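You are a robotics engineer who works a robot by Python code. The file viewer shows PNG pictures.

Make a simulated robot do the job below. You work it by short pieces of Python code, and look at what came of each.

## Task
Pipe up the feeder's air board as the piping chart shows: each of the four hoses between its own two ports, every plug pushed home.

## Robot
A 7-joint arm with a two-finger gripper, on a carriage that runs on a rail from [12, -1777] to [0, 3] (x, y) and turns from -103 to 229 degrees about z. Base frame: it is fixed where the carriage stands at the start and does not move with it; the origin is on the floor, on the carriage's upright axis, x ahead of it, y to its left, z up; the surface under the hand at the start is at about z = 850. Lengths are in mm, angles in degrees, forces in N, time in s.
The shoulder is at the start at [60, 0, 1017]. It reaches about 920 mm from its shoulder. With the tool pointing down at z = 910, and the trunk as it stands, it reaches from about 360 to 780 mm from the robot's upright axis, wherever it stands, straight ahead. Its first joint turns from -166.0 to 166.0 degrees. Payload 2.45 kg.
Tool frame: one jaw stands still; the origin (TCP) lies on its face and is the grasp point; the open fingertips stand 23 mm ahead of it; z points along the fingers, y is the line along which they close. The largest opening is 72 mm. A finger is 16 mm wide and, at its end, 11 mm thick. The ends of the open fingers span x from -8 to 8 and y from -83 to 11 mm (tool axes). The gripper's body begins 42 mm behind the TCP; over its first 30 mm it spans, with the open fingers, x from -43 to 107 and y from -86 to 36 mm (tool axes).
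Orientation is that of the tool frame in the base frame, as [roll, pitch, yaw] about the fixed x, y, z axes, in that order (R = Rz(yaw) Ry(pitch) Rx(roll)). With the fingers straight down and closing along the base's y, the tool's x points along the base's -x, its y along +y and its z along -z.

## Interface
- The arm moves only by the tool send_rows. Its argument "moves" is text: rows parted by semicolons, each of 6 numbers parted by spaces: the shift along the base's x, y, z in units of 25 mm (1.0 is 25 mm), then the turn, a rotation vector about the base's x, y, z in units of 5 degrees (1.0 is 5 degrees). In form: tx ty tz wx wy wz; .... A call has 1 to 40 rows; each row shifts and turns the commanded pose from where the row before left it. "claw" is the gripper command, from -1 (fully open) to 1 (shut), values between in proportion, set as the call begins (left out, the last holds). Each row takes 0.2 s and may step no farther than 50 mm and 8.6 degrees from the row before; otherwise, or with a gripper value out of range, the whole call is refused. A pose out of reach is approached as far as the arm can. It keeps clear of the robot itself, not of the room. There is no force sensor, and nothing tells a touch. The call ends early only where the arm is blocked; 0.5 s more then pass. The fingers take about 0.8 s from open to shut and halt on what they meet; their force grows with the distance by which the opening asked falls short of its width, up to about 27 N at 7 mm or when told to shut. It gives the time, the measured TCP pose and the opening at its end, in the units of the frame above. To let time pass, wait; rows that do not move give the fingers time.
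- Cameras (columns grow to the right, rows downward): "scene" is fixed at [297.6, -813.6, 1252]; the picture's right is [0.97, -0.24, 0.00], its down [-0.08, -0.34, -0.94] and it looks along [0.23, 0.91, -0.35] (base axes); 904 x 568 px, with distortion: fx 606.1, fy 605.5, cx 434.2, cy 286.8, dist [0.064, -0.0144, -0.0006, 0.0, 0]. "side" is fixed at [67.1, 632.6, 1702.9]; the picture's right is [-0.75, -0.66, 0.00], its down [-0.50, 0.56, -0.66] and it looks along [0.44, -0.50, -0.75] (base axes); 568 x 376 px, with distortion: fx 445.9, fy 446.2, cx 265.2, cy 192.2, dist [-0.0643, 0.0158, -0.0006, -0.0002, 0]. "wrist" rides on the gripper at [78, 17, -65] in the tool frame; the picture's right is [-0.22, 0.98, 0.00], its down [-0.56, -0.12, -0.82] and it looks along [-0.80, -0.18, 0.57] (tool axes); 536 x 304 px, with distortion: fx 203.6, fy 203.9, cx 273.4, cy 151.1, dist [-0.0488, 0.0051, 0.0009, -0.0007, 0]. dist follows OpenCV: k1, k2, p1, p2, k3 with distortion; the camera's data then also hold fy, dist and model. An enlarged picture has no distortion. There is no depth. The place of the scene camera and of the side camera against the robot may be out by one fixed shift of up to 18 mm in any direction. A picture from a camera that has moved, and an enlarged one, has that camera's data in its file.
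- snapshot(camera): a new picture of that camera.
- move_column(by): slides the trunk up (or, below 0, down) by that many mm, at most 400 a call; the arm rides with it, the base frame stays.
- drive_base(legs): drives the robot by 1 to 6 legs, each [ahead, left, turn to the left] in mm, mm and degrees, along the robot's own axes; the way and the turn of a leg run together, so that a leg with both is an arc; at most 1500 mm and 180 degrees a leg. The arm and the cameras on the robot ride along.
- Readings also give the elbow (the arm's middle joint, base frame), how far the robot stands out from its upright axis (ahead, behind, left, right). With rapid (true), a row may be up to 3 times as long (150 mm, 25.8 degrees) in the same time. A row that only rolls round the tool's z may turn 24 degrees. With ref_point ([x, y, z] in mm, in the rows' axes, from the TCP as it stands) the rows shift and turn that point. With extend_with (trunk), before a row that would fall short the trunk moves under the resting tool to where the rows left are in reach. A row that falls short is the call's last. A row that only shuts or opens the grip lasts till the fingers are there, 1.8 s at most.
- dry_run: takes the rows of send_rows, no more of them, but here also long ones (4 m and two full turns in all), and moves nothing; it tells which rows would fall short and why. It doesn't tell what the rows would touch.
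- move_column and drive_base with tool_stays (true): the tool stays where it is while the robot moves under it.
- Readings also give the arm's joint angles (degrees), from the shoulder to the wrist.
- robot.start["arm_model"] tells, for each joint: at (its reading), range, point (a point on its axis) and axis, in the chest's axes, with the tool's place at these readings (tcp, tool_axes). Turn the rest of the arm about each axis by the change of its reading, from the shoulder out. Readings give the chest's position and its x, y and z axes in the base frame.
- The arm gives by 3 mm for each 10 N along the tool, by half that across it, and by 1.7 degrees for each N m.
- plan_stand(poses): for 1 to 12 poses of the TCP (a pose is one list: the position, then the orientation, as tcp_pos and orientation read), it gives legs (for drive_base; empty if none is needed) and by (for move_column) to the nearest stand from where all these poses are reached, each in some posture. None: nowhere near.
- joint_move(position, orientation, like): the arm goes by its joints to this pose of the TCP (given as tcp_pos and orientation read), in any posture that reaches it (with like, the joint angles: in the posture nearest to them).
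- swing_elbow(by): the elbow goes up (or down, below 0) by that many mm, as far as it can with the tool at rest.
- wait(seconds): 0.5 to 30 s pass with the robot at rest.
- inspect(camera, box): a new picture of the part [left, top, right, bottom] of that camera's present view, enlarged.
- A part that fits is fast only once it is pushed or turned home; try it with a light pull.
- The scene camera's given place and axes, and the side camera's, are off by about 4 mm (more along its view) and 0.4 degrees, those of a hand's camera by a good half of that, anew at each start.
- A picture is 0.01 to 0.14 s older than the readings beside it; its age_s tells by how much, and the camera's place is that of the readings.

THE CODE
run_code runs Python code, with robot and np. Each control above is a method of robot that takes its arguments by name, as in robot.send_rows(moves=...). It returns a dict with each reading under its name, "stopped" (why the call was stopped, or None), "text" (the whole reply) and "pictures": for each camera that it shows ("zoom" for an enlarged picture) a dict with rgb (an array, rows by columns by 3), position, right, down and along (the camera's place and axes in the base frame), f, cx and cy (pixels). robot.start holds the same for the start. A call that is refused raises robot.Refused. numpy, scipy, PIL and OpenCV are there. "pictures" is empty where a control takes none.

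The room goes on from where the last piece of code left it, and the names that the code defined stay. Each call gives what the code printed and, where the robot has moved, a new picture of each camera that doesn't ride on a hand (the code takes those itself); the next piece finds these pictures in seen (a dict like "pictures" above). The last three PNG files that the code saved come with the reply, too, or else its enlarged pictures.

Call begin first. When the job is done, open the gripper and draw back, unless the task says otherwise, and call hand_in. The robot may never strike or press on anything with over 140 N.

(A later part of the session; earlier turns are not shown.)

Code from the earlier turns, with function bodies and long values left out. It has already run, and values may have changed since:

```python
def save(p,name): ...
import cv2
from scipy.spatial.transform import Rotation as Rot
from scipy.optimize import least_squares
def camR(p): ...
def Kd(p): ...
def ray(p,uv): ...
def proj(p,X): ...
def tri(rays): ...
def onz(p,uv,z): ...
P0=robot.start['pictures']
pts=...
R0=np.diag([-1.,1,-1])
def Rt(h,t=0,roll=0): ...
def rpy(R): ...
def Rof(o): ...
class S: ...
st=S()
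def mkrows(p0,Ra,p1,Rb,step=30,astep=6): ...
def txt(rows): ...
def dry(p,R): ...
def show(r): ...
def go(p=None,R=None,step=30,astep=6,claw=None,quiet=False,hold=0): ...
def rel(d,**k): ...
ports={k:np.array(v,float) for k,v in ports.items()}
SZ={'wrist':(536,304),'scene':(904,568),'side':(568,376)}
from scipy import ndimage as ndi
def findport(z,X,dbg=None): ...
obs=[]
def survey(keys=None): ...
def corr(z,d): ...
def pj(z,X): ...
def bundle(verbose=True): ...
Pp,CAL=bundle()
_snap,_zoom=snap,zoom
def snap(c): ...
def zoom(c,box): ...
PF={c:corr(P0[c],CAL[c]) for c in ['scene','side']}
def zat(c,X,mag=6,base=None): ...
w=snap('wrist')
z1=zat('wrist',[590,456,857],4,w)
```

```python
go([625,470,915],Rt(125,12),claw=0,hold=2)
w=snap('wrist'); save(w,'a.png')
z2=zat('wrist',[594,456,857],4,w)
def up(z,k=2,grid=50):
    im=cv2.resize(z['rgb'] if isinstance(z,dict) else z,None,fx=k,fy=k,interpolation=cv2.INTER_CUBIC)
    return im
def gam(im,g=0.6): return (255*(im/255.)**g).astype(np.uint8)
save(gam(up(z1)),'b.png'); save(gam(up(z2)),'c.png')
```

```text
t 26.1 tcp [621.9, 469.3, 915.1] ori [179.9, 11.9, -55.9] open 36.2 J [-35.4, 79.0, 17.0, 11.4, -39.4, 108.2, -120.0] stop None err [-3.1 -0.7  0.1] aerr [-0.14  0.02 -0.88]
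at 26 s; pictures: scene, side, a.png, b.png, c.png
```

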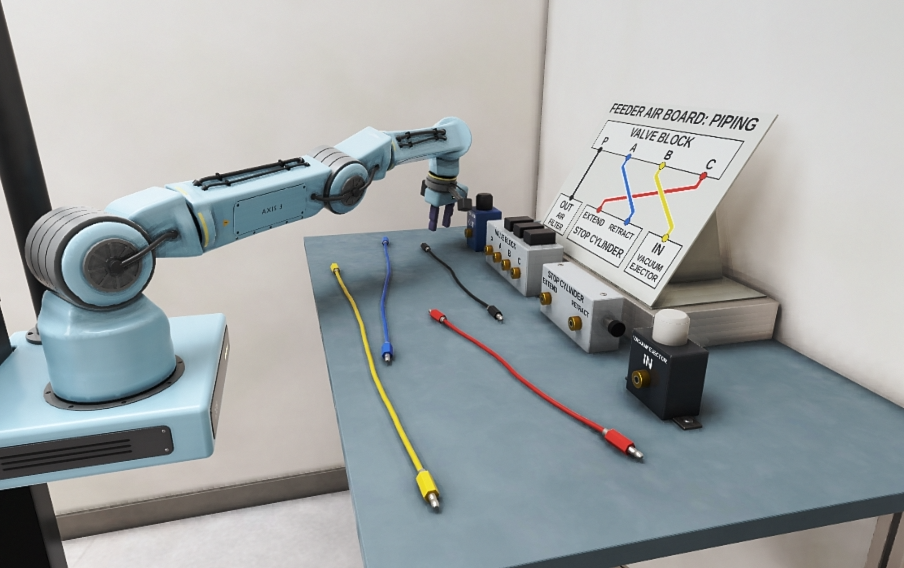

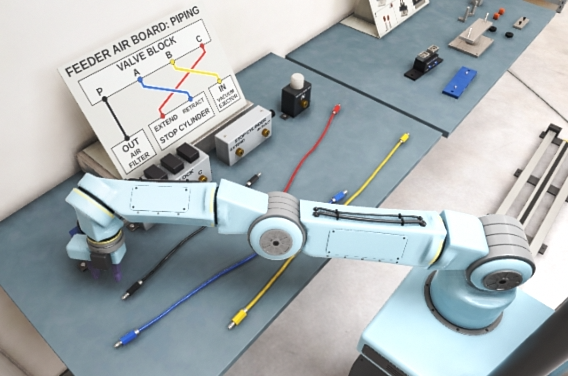

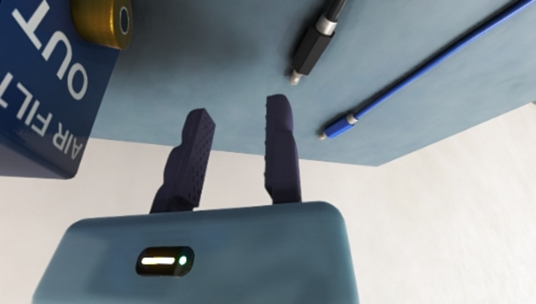

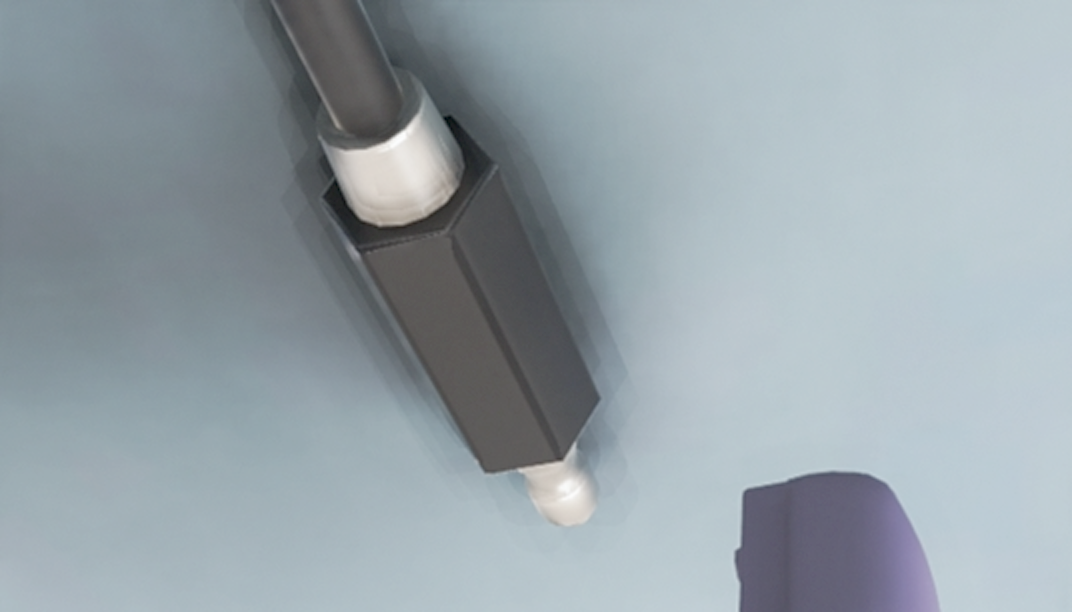

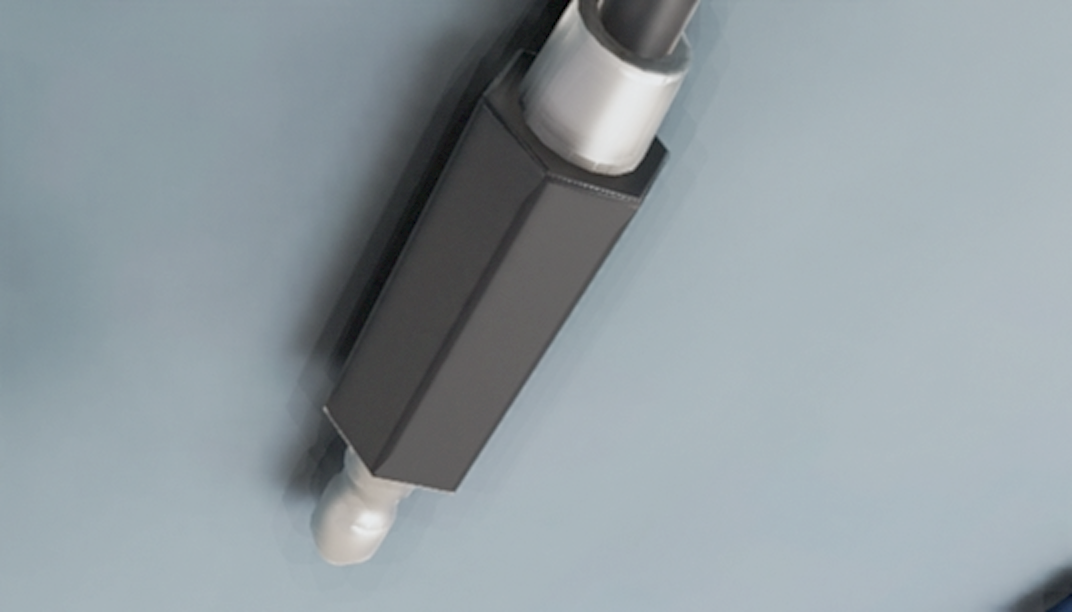

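```python
go([570,440,920],Rt(95,12),hold=1)
def plugR(h,pitch,roll): return Rot.from_euler('ZYX',[h,-pitch,roll],degrees=True).as_matrix()
def vtx(q,end,phi,Rc,L): # q = x,y,z (front face centre), heading, pitch(up), roll
    return q[:3]+plugR(*q[3:6])@np.array([-L*end,Rc*np.cos(np.radians(phi)),Rc*np.sin(np.radians(phi))])
def u2(p,k=2): return (np.array(p,float)+.5)/k-.5
O=[(z1,1,120,(363,253)),(z1,1,60,(449,233)),(z1,1,0,(498,165)),(z1,1,180,(322,199)),(z1,1,300,(451,115)),(z1,0,120,(485,473)),(z1,0,60,(563,460)),(z1,0,0,(601,399)),
(z2,1,120,(548,174)),(z2,1,60,(641,203)),(z2,1,0,(669,152)),(z2,1,180,(483,97)),(z2,1,240,(521,49)),(z2,0,120,(374,476)),(z2,0,60,(455,492)),(z2,0,180,(323,408))]
f=least_squares(lambda x:np.concatenate([pj(z,vtx(x,e,ph,x[6],x[7]))-u2(uv) for z,e,ph,uv in O]),[594,470,857,95,0,0,8,30])
print(f.x,f.fun)
qb=f.x[:6]
zs1=zat('scene',[408,-352,857],6); zs2=zat('scene',[631,-328,857],6)
save(zs1,'a.png'); save(zs2,'b.png')
```

```text
t 28.2 tcp [566.1, 438.5, 920.0] ori [-179.9, 12.1, -85.8] open 36.2 J [-30.4, 54.4, 15.8, 66.8, -20.4, 61.8, -69.8] stop None err [-3.9 -1.5  0. ] aerr [ 0.11 -0.09 -0.82]
[596.37 471.27 854.43  93.33  -0.12  -1.18   7.96  29.86] [-0.49  0.17  1.33  0.92 -0.37  0.1  -0.23  1.71  1.44  0.88  1.71  1.54  0.32  1.15 -0.47  1.16 -0.39  0.15  0.22 -1.    0.31 -0.91  0.91 -0.92
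 -1.22 -0.79 -0.04 -1.36 -0.61 -1.2   0.97 -1.03]
at 28 s; pictures: scene, side, a.png, b.png
```

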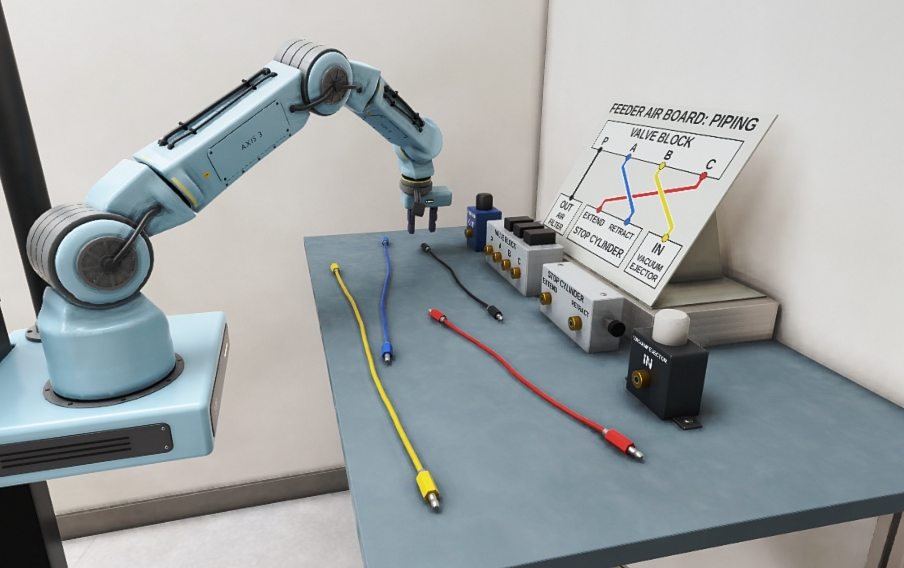

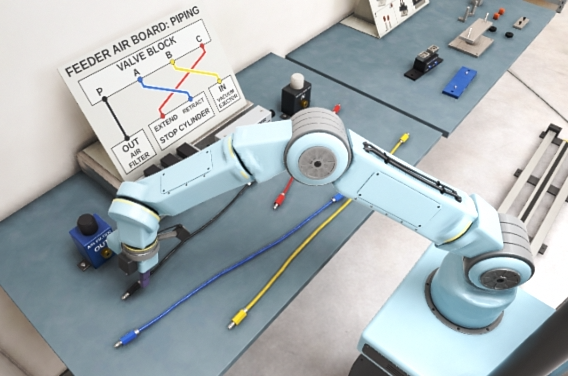

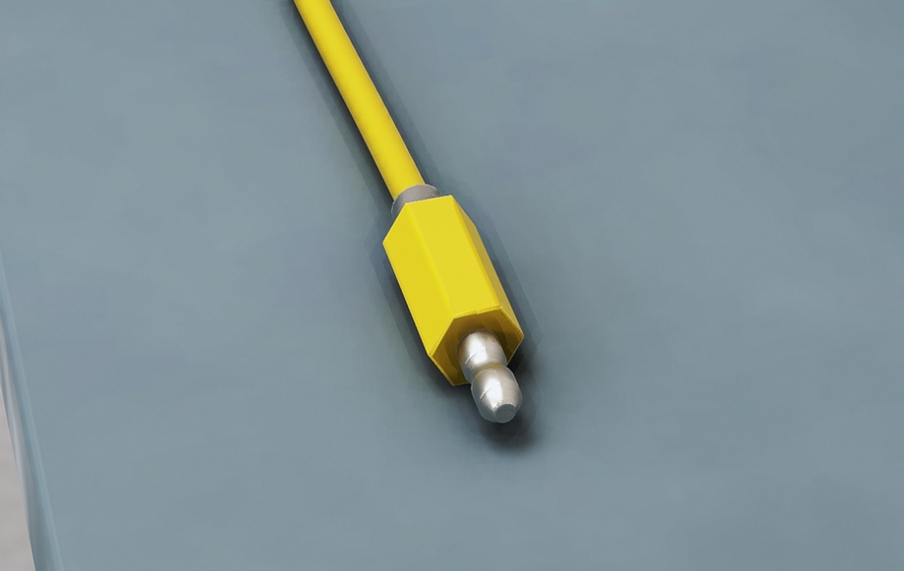

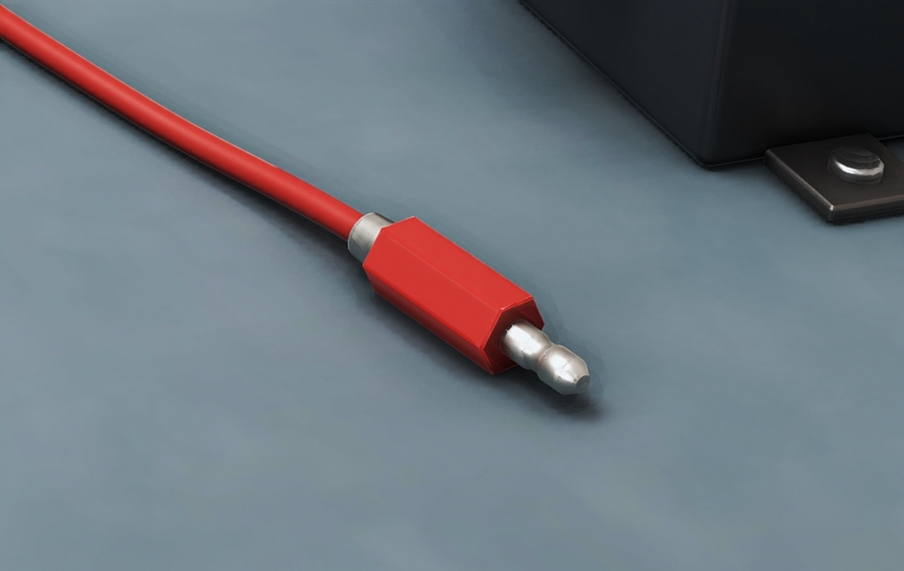

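```python
def meas(): return np.array(st.last['tcp_pos']),Rof(st.last['orientation'])
def sync(): st.p,st.R=meas()
sync()
def T2B(v): p,R=meas(); return p+R@np.array(v,float)
def drawpts(im,z,Xs,k=2,col=(0,255,0),closed=False,line=True,th=1):
    uv=np.array([(pj(z,X)+.5)*k-.5 for X in Xs])
    if line: cv2.polylines(im,[np.round(uv*16).astype(np.int32)],closed,col,th,cv2.LINE_AA,4)
    else:
        for u in uv: cv2.circle(im,tuple(np.round(u*16).astype(int)),40,col,th,cv2.LINE_AA,4)
def drawfingers(im,z,k=2):
    op=st.last['opening']
    for y0,y1 in [(0,11),(-op,-op-11)]:
        drawpts(im,z,[T2B(v) for v in [(8,y0,23),(8,y1,23),(-8,y1,23),(-8,y0,23)]],k,closed=True)
        for x,y in [(8,y0),(8,y1),(-8,y0)]: drawpts(im,z,[T2B((x,y,23)),T2B((x,y,0))],k)
w=snap('wrist')
z=zat('wrist',T2B((8,-18,15)),4,w); im=gam(up(z)); drawfingers(im,z); save(im,'a.png')
z=zat('scene',T2B((0,-18,0)),6); im=gam(up(z)); drawfingers(im,z); save(im[200:900,500:1300],'b.png')
z=zat('side',T2B((0,-18,0)),6); im=gam(up(z)); drawfingers(im,z); save(im,'c.png')
```

```text
at 28 s; pictures: a.png, b.png, c.png
```

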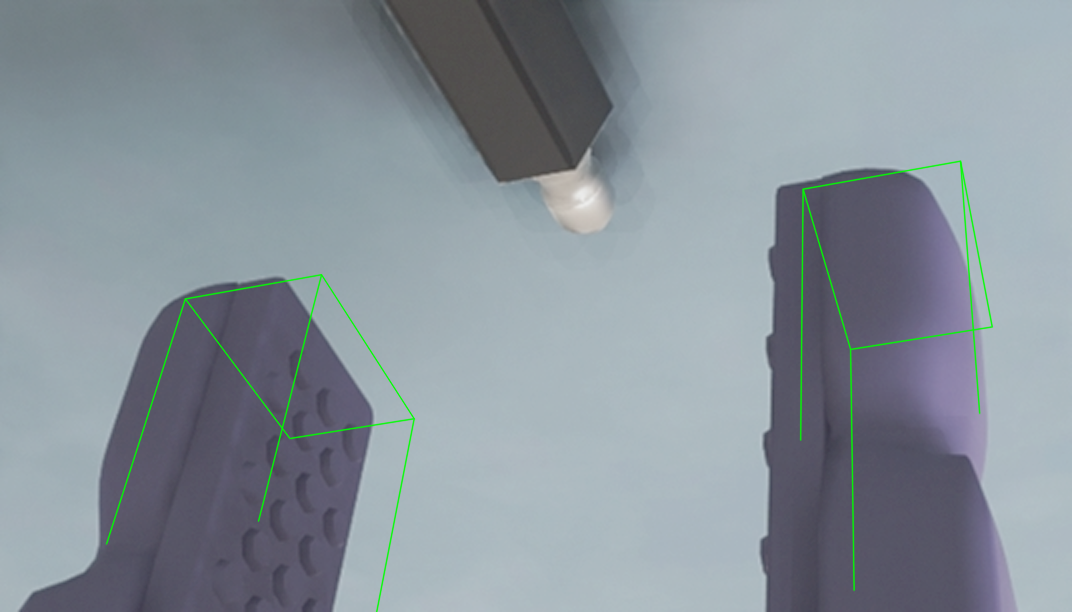

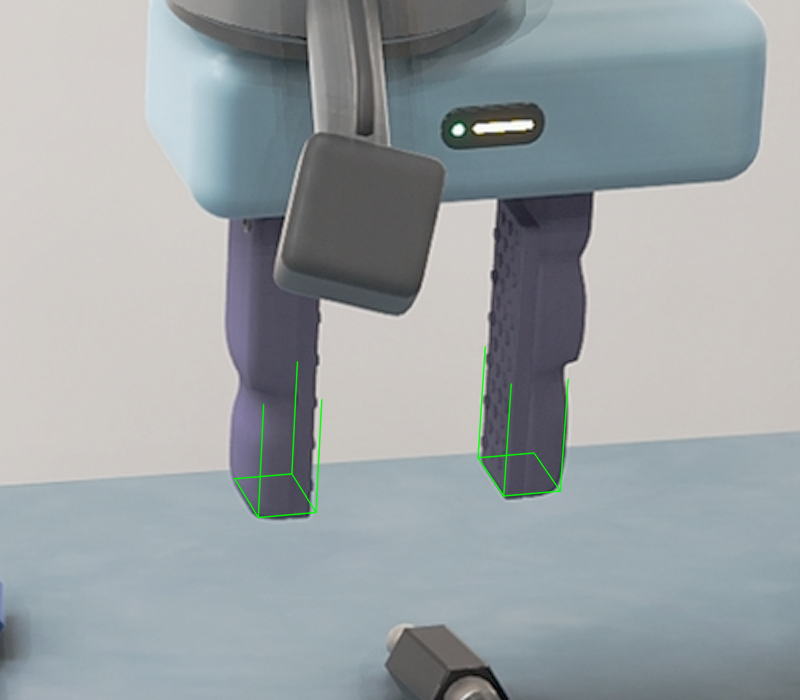

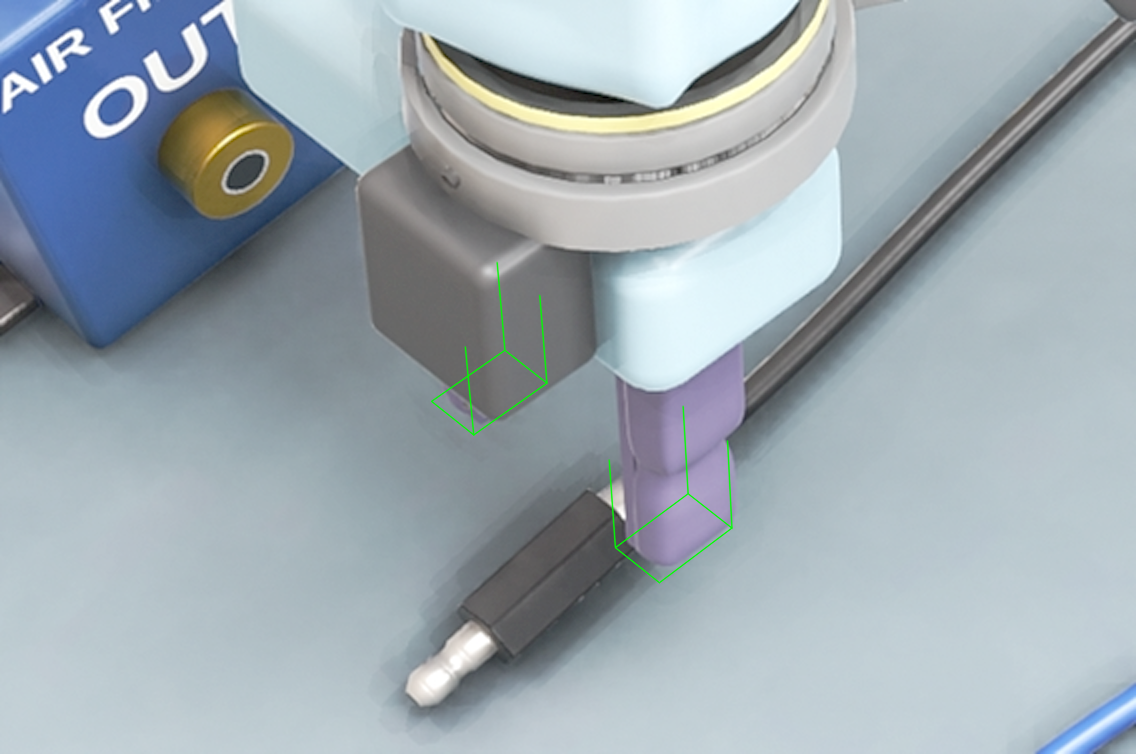

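```python
def uncorr(z,d):
    z=dict(z); R=Rot.from_rotvec(d[3:6],degrees=True).as_matrix().T@camR(z)
    z['right'],z['down'],z['along']=R; z['position']=z['position']-R.T@d[:3]; return z
def survey(keys=None):
    w=snap('wrist'); r=st.last; out=[]
    for k in keys or ports:
        X=ports[k]; c=(X-w['position'])@camR(w).T
        if c[2]<40 or np.linalg.norm(c)>380 or abs(c[0]/c[2])>1.25 or abs(c[1]/c[2])>0.72: continue
        z=zat('wrist',X,base=w); f=findport(z,X)
        if f is None: out.append(k+':x'); continue
        obs.append(dict(k=k,cam='wrist',z=uncorr({a:b for a,b in z.items() if a!='rgb'},CAL['wrist']),uv=f[0],e=f[1],tcp=np.array(r['tcp_pos']),ori=r['orientation'],t=r['clock']))
        out.append((k,((f[0]-pj(z,X))*np.linalg.norm(c)/z['f']).round(2)))
    print(out); return w
survey(['OUT'])
fobs=[]
z=uncorr(zat('wrist',T2B((8,-18,15)),4,w),CAL['wrist'])
for v,uv in [((8,0,23),(770,187)),((8,-36.2,23),(290,274)),((-8,-36.2,23),(381,412))]: fobs.append(('wrist',z,T2B(v),u2(uv),3.0))
z=uncorr(zat('scene',T2B((0,-18,0)),6),CAL['scene'])
for v,uv in [((8,0,23),(316+500,514+200)),((8,-36.2,23),(504+500,497+200))]: fobs.append(('scene',z,T2B(v),u2(uv),1.5))
z=uncorr(zat('side',T2B((0,-18,0)),6),CAL['side'])
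for v,uv in [((-8,0,23),(623,545))]: fobs.append(('side',z,T2B(v),u2(uv),2.5))
def bundle(verbose=True):
    keys=list(ports); ts=sorted({o['t'] for o in obs if o['cam']=='wrist'})
    def unp(x): return {k:x[3*i:3*i+3] for i,k in enumerate(keys)},{'wrist':x[24:30],'scene':x[30:36],'side':x[36:42]},{t:x[42+6*i:48+6*i] for i,t in enumerate(ts)}
    def res(x,raw=False):
        Pp,C,T=unp(x); out=[]
        for o in obs:
            d=C[o['cam']]+(T[o['t']] if o['cam']=='wrist' else 0)
            z=corr(o['z'],d); e=pj(z,Pp[o['k']])-o['uv']
            out.append(e*np.linalg.norm(Pp[o['k']]-z['position'])/z['f'] if raw else e/0.8)
        if raw: return out
        for c,z,X,uv,sg in fobs: out.append((pj(corr(z,C[c]),X)-uv)/sg)
        out+= [C['wrist']/[2.5,2.5,2.5,.3,.3,.3],C['scene']/[12,12,12,.4,.4,.4],C['side']/[12,12,12,.4,.4,.4]]+[T[t]/[.4,.4,.4,.08,.08,.08] for t in ts]
        return np.concatenate(out)
    x0=np.r_[np.concatenate([ports[k] for k in keys]),np.zeros(18+6*len(ts))]
    f=least_squares(res,x0,loss='soft_l1'); Pp,C,T=unp(f.x)
    cov=np.sqrt(np.diag(np.linalg.inv(f.jac.T@f.jac)))
    if verbose:
        for i,k in enumerate(keys): print(k,Pp[k],cov[3*i:3*i+3])
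        for i,k in enumerate(C): print(k,C[k],cov[24+6*i:30+6*i])
        for t in ts: print(t,T[t])
        for c,z,X,uv,sg in fobs: print(c,pj(corr(z,C[c]),X)-uv)
    return Pp,C
Pp,C2=bundle()
```

```text
[('OUT', array([-0.58,  0.89]))]
OUT [686.6  446.77 886.35] [0.55 0.45 0.52]
P [688.26 307.21 885.94] [0.43 0.39 0.46]
A [688.57 257.34 885.95] [0.35 0.37 0.43]
B [688.91 207.47 885.95] [0.36 0.36 0.43]
C [689.25 157.59 885.96] [0.39 0.36 0.45]
EXT [690.44  24.82 885.87] [0.49 0.38 0.52]
RET [691.3  -79.18 885.87] [0.6  0.43 0.58]
IN [ 692.98 -252.57  885.77] [0.77 0.66 0.72]
wrist [ 3.48 -1.17 -2.15  0.14 -0.12 -0.13] [0.37 0.39 0.41 0.12 0.07 0.05]
scene [  2.12   9.   -16.05   0.03   0.06   0.08] [4.64 4.43 6.41 0.21 0.2  0.26]
side [-1.72 -2.54 18.37 -0.14 -0.09  0.18] [4.84 5.67 2.51 0.27 0.24 0.19]
1.9 [-0.02  1.2  -0.15  0.08  0.01  0.01]
3.7 [ 0.48 -0.6  -0.03 -0.06 -0.05 -0.01]
5.2 [-1.02 -0.23  0.26 -0.03  0.06  0.  ]
6.7 [ 0.07  0.23 -0.07  0.03 -0.01  0.  ]
8.0 [-0.15 -0.08  0.76 -0.01  0.03  0.04]
9.3 [-0.02  0.22 -0.32  0.02  0.   -0.01]
10.8 [ 0.12  0.26 -0.45  0.03 -0.    0.  ]
12.1 [ 0.21 -0.12  0.11 -0.02 -0.06 -0.05]
13.5 [-0.17  0.32 -0.08  0.03 -0.02  0.06]
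15.2 [ 0.06  0.24  0.12  0.04 -0.04  0.05]
16.7 [-0.81 -0.12  0.73  0.01  0.05 -0.11]
18.1 [-0.18 -0.63 -0.08 -0.07  0.02 -0.04]
19.3 [-0.1  -0.81 -0.59 -0.06  0.05  0.02]
28.2 [-0.05  0.13 -0.03  0.01  0.01  0.01]
wrist [ 2.1  -0.54]
wrist [ 1.9  -1.39]
wrist [4.07 1.76]
scene [-0.07 -0.05]
scene [-0.1   0.31]
side [ 0.33 -1.19]
at 28 s; pictures: 156_zoom.png, 157_zoom.png, 158_zoom.png
```

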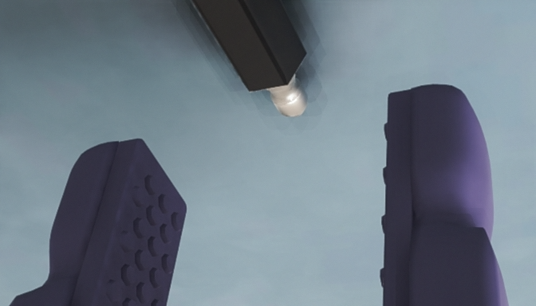

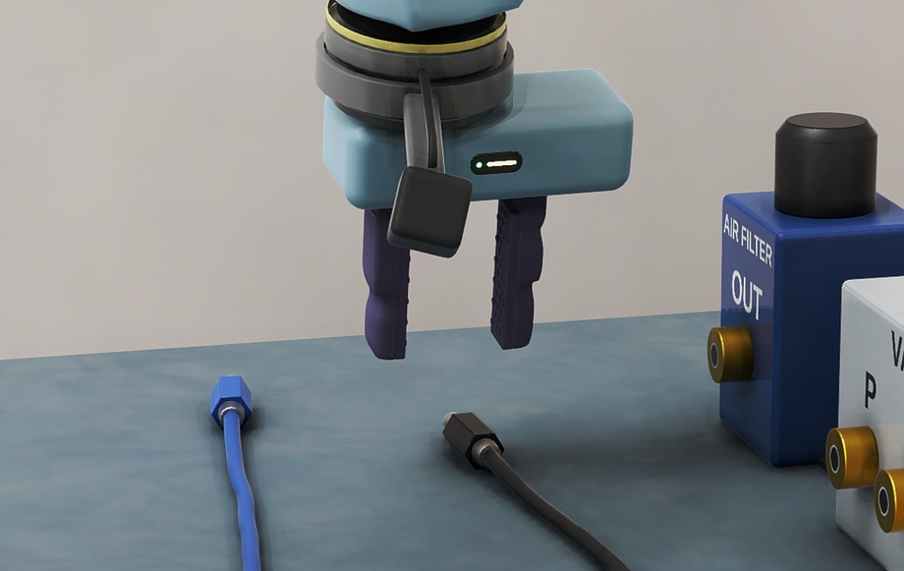

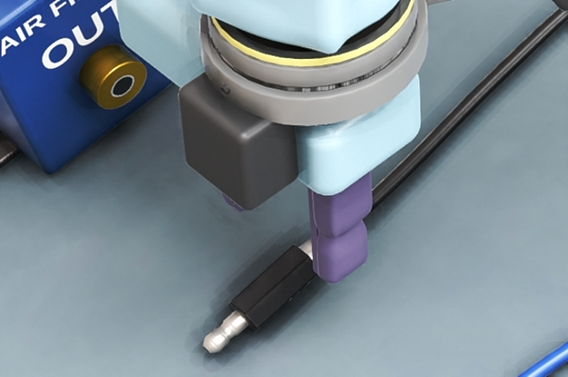

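```python
O=[(corr(uncorr(z,CAL['wrist']),C2['wrist']),e,ph,uv) for z,e,ph,uv in O]
CAL=C2; ports.update({k:v.copy() for k,v in Pp.items()}); PF={c:corr(P0[c],CAL[c]) for c in ['scene','side']}
f=least_squares(lambda x:np.concatenate([pj(z,vtx(x,e,ph,x[6],x[7]))-u2(uv) for z,e,ph,uv in O]),[594,470,857,95,0,0,8,30])
print(f.x,np.abs(f.fun).max()); qb=f.x[:6]
RC,LL=8.08,30.
NOSE=18.
def drawplug(im,z,q,k=2,col=(0,255,0)):
    q=np.array(q,float)
    for e in (0,1): drawpts(im,z,[vtx(q,e,p,RC,LL) for p in range(0,360,60)],k,col,closed=True)
    for p in range(0,360,60):
        n=plugR(*q[3:6])@[0,np.cos(np.radians(p)),np.sin(np.radians(p))]
        v=z['position']-vtx(q,0.5,p,RC,LL); v/=np.linalg.norm(v)
        if n@v>-0.35: drawpts(im,z,[vtx(q,0,p,RC,LL),vtx(q,1,p,RC,LL)],k,col)
    a=plugR(*q[3:6])[:,0]
    drawpts(im,z,[q[:3],q[:3]+a*NOSE],k,(255,0,255)); drawpts(im,z,[q[:3]+a*NOSE],k,(255,0,255),line=False)
def Rt(h,t=0,roll=0): return (Rot.from_euler('z',h,degrees=True)*Rot.from_euler('x',roll,degrees=True)*Rot.from_euler('y',-t,degrees=True)).as_matrix()@R0
def goto(p,R=None,**k):
    R=st.R if R is None else R
    sync(); return go(p,R,**k)
def grasppose(q,t=15,gap=1.2,back=17,clear=1.0):
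    R=Rt(q[3],t); a=plugR(q[3],0,0); c=q[:3]-a[:,0]*back
    d=(23*np.cos(np.radians(t))+8*np.sin(np.radians(t))+clear-7)/np.cos(np.radians(t))
    return c+a[:,1]*(RC+gap)-R[:,2]*d,R
pg,Rg=grasppose(qb); print(pg)
goto(pg+[0,0,22],Rg,hold=1)
def three(q,X=None,wm=3.5,fing=False,names='abc'):
    X=q[:3]-plugR(*q[3:6])[:,0]*8 if X is None else X
    out={}
    for c,n in zip(['wrist','scene','side'],names):
        z=zat(c,X,wm if c=='wrist' else 6); out[c]=z
        im=gam(up(z)); drawplug(im,z,q)
        if fing: drawfingers(im,z)
        if c=='scene': im=im[271:871,404:1404]
        save(im,n+'.png')
    return out
Z=three(qb)
```

```text
[594.41 470.89 854.87  93.32  -0.07  -0.64   7.96  29.82] 2.7243030923267497
[586.41 448.49 873.16]
t 29.2 tcp [586.9, 449.7, 895.3] ori [179.7, 14.8, -86.7] open 36.2 J [-29.6, 59.5, 17.0, 61.1, -19.2, 61.3, -71.0] stop None err [0.49 1.21 0.14] aerr [-0.22  0.28  0.06]
at 29 s; pictures: scene, side, a.png, b.png, c.png
```

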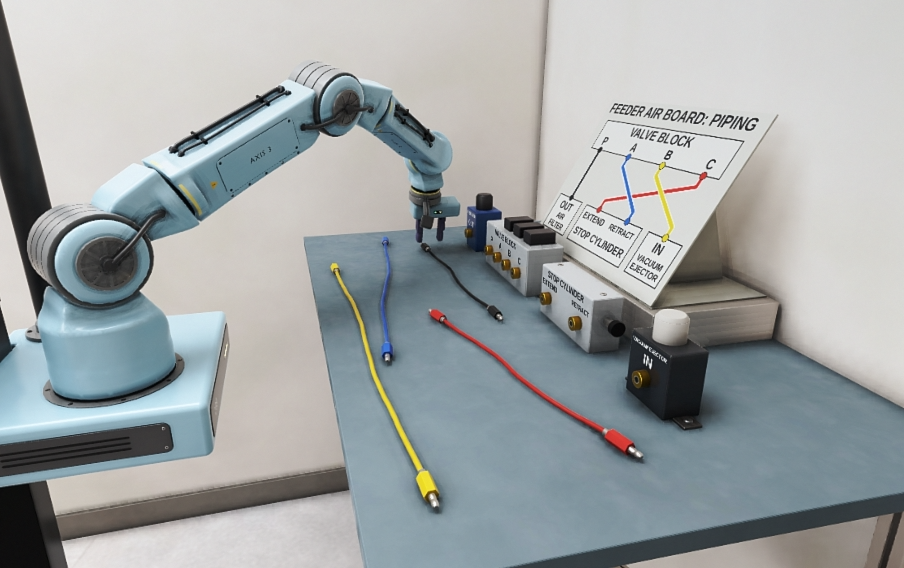

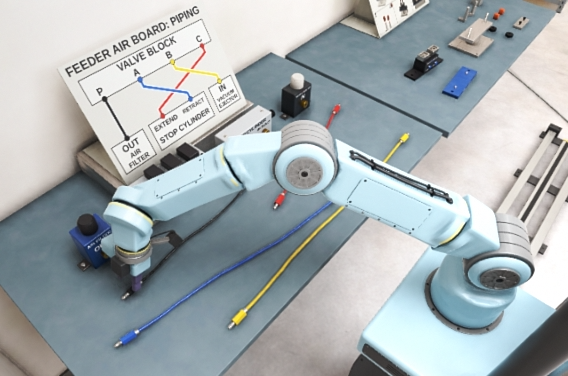

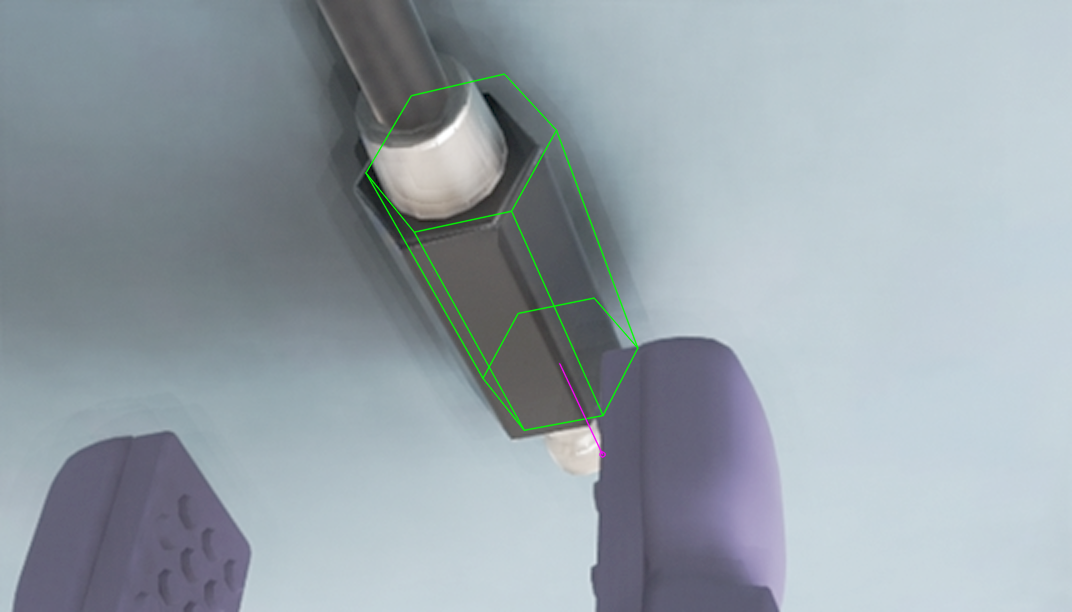

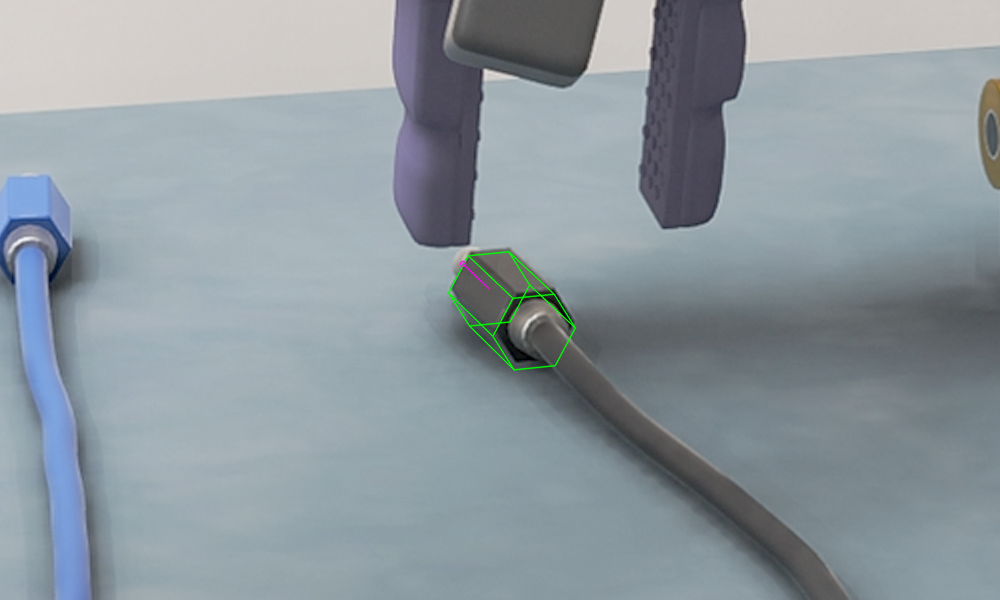

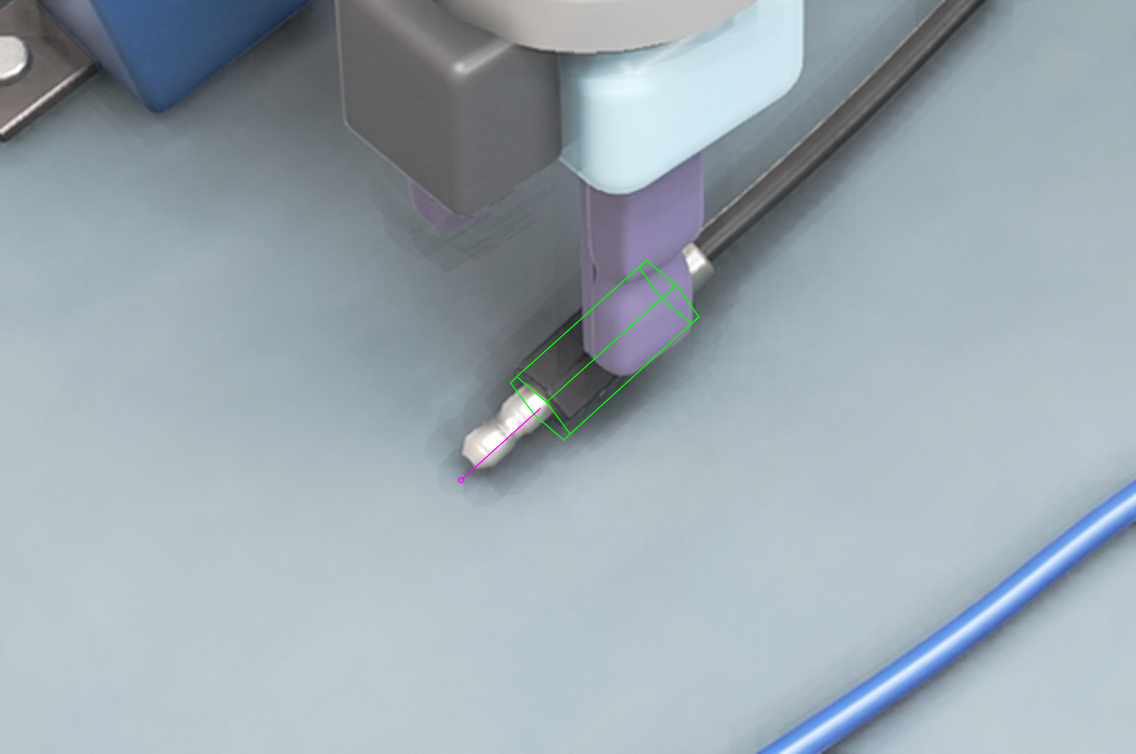

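```python
from scipy.optimize import minimize
def pjv(z,X):
    c=(X-z['position'])@camR(z).T; return np.c_[z['f']*c[:,0]/c[:,2]+z['cx'],z['f']*c[:,1]/c[:,2]+z['cy']]
PH=np.radians(np.arange(0,360,60)); VX=np.c_[np.zeros(6),RC*np.cos(PH),RC*np.sin(PH)]
FN=np.c_[np.zeros(6),np.cos(PH+np.pi/6),np.sin(PH+np.pi/6)]
def edges(q,z):
    R=plugR(*q[3:6]); c=R.T@(z['position']-q[:3])
    vis=FN@c>7.0; fr=c[0]>0; re=c[0]<-LL; E=[]
    b=np.array([-LL,0,0])
    for i in range(6):
        j=(i+1)%6
        if vis[i] or vis[i-1]: E.append((VX[i],VX[i]+b,24))
        if vis[i] or fr: E.append((VX[i],VX[j],10))
        if vis[i] or re: E.append((VX[i]+b,VX[j]+b,10))
    Pm=[];D=[]
    for a,b_,n in E:
        for t in np.linspace(.08,.92,n): Pm.append(a+(b_-a)*t); D.append((b_-a)/np.linalg.norm(b_-a))
    Pm=np.array(Pm);D=np.array(D)
    # hide what the ferrule / hose / nose covers
    keep=np.ones(len(Pm),bool)
    for t in np.linspace(0.5,40,40):
        v=c-Pm; v/=np.linalg.norm(v,axis=1)[:,None]; Q=Pm+v*t; r=np.hypot(Q[:,1],Q[:,2])
        keep&=~(((Q[:,0]<-LL)&(Q[:,0]>-LL-8)&(r<5.7))|((Q[:,0]<-LL)&(r<3.6))|((Q[:,0]>0)&(Q[:,0]<17)&(r<4.2)))
    return Pm[keep],D[keep]
def fingerhide(z,X,pose):
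    p,R,op=pose; c=R.T@(z['position']-p); Pm=(X-p)@R; v=c-Pm; v/=np.linalg.norm(v,axis=1)[:,None]; hid=np.zeros(len(X),bool)
    for t in np.arange(0.5,120,1.0):
        Q=Pm+v*t
        hid|=(abs(Q[:,0])<9.5)&(Q[:,2]<24)&(Q[:,2]>-45)&(((Q[:,1]>-1)&(Q[:,1]<14))|((Q[:,1]<-op+.5)&(Q[:,1]>-op-14)))
        hid|=(Q[:,2]<-42)&(Q[:,2]>-90)&(Q[:,0]>-40)&(Q[:,0]<22)&(Q[:,1]>-80)&(Q[:,1]<30)
    return hid
def grads(z,sg):
    im=(z['rgb']/255.)**0.6; im=cv2.GaussianBlur(im,(0,0),sg)
    return cv2.Sobel(im,cv2.CV_64F,1,0,ksize=1)*sg,cv2.Sobel(im,cv2.CV_64F,0,1,ksize=1)*sg
def fitplug(q0,zs,free=(0,1,2,3,4,5),sig=(2,2,2,4,4,8),scales=(4,2,1),pw=0.002,wts=None):
    q=np.array(q0,float); free=list(free); sig=np.array(sig,float); q0=q.copy()
    pose=(*meas(),st.last['opening'])
    for sg in scales:
        data=[]
        for i,z in enumerate(zs):
            Pm,D=edges(q,z); k=~fingerhide(z,Pm@plugR(*q[3:6]).T+q[:3],z.get('pose',pose))
            s_=max(0.8,sg*z['f']/np.linalg.norm(z['position']-q[:3])/6.5)
            if k.sum(): data.append((z,Pm[k],D[k],*grads(z,s_),1 if wts is None else wts[i]))
        def cost(x):
            qq=q.copy(); qq[free]+=x*sig[free]*0.3; R=plugR(*qq[3:6]); tot=0;n=0
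            for z,Pm,D,gx,gy,wt in data:
                X=Pm@R.T+qq[:3]; u=pjv(z,X); t=pjv(z,X+D@R.T*.1)-u; t/=np.linalg.norm(t,axis=1)[:,None]
                mx,my=u[:,0].astype(np.float32),u[:,1].astype(np.float32)
                g=np.array([ndi.map_coordinates(gx[...,c],[my,mx],order=1)*-t[:,1]+ndi.map_coordinates(gy[...,c],[my,mx],order=1)*t[:,0] for c in range(3)])
                m=np.sqrt((g**2).mean(0)); tot+=wt*np.sqrt(m+.004).sum(); n+=wt*len(m)
            return -tot/n+pw*0.1*(((qq-q0)/sig)**2).sum()
        f=minimize(cost,np.zeros(len(free)),method='BFGS',options=dict(eps=0.02,maxiter=60,gtol=1e-6))
        q[free]+=f.x*sig[free]*0.3
    return q,-f.fun
def showfit(q,Z,names='abc',extra=None):
    for (c,z),n in zip(Z.items(),names):
        im=gam(up(z)); drawplug(im,z,q)
        if extra: extra(im,z)
        if c=='scene': im=im[271:871,404:1404]
        save(im,n+'.png')
import time; t0=time.time()
q,sc_=fitplug(qb,[Z['wrist']]); print(q,sc_)
q,sc_=fitplug(qb,list(Z.values())); print(q,sc_,time.time()-t0)
showfit(q,Z)
```

```text
[595.38 470.97 856.11  91.82   4.46   7.61] 0.2196107873493927
[594.99 471.27 855.63  93.64  -0.1    1.2 ] 0.22332846754574853 2.373582363128662
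at 29 s; pictures: a.png, b.png, c.png
```

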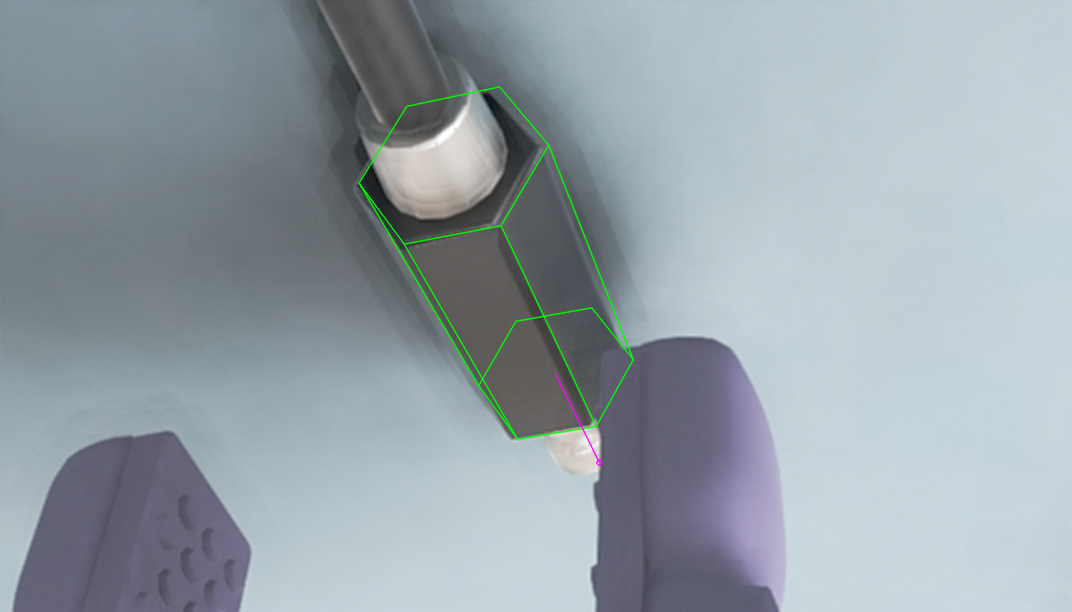

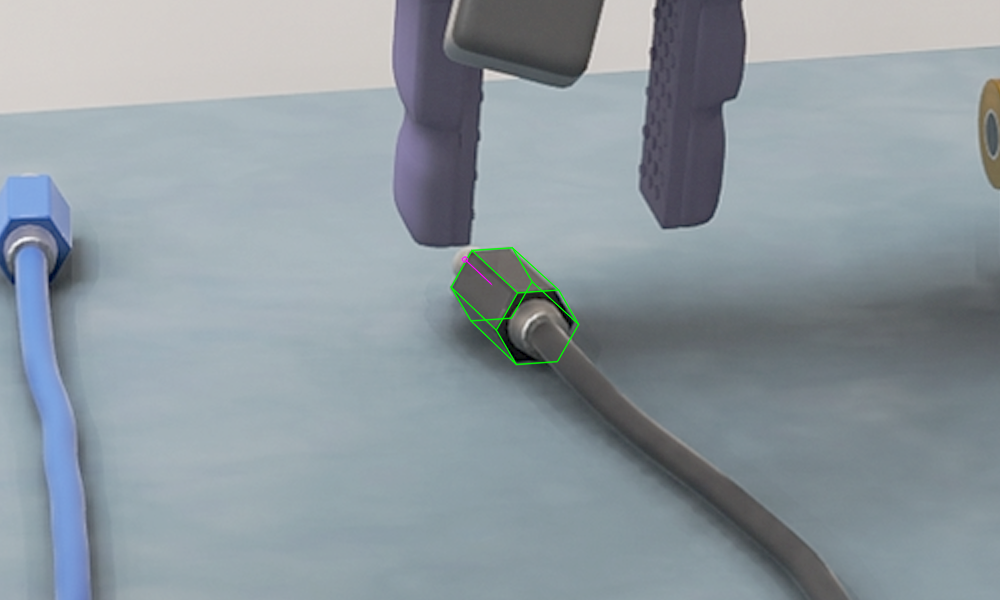

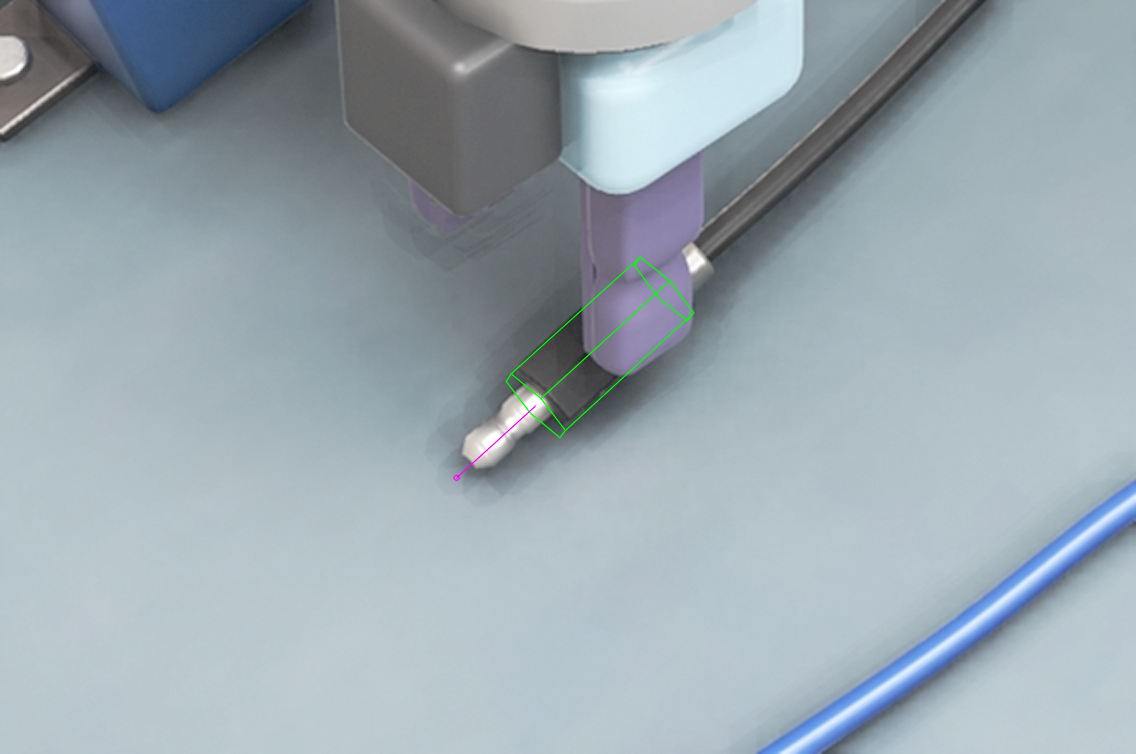

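```python
qb=np.array([595.2,471.1,855.7,92.8,0,0])
pg,Rg=grasppose(qb,clear=0.8); print(pg)
goto(pg+[0,0,4],Rg,step=10,hold=2)
goto(pg,Rg,step=4,hold=2)
Z=three(qb,fing=True)
```

```text
[587.   448.83 873.79]
t 30.1 tcp [588.4, 448.2, 877.3] ori [-179.6, 15.2, -87.0] open 36.2 J [-29.4, 60.3, 17.0, 62.7, -18.4, 57.4, -69.6] stop None err [ 1.4  -0.63 -0.49] aerr [ 0.22 -0.38  0.1 ]
t 30.8 tcp [585.8, 449.3, 875.7] ori [179.8, 14.8, -87.3] open 36.2 J [-29.6, 60.7, 16.9, 62.4, -18.6, 58.1, -69.6] stop None err [-1.2   0.47  1.91] aerr [-0.21  0.18 -0.05]
at 31 s; pictures: scene, side, a.png, b.png, c.png
```

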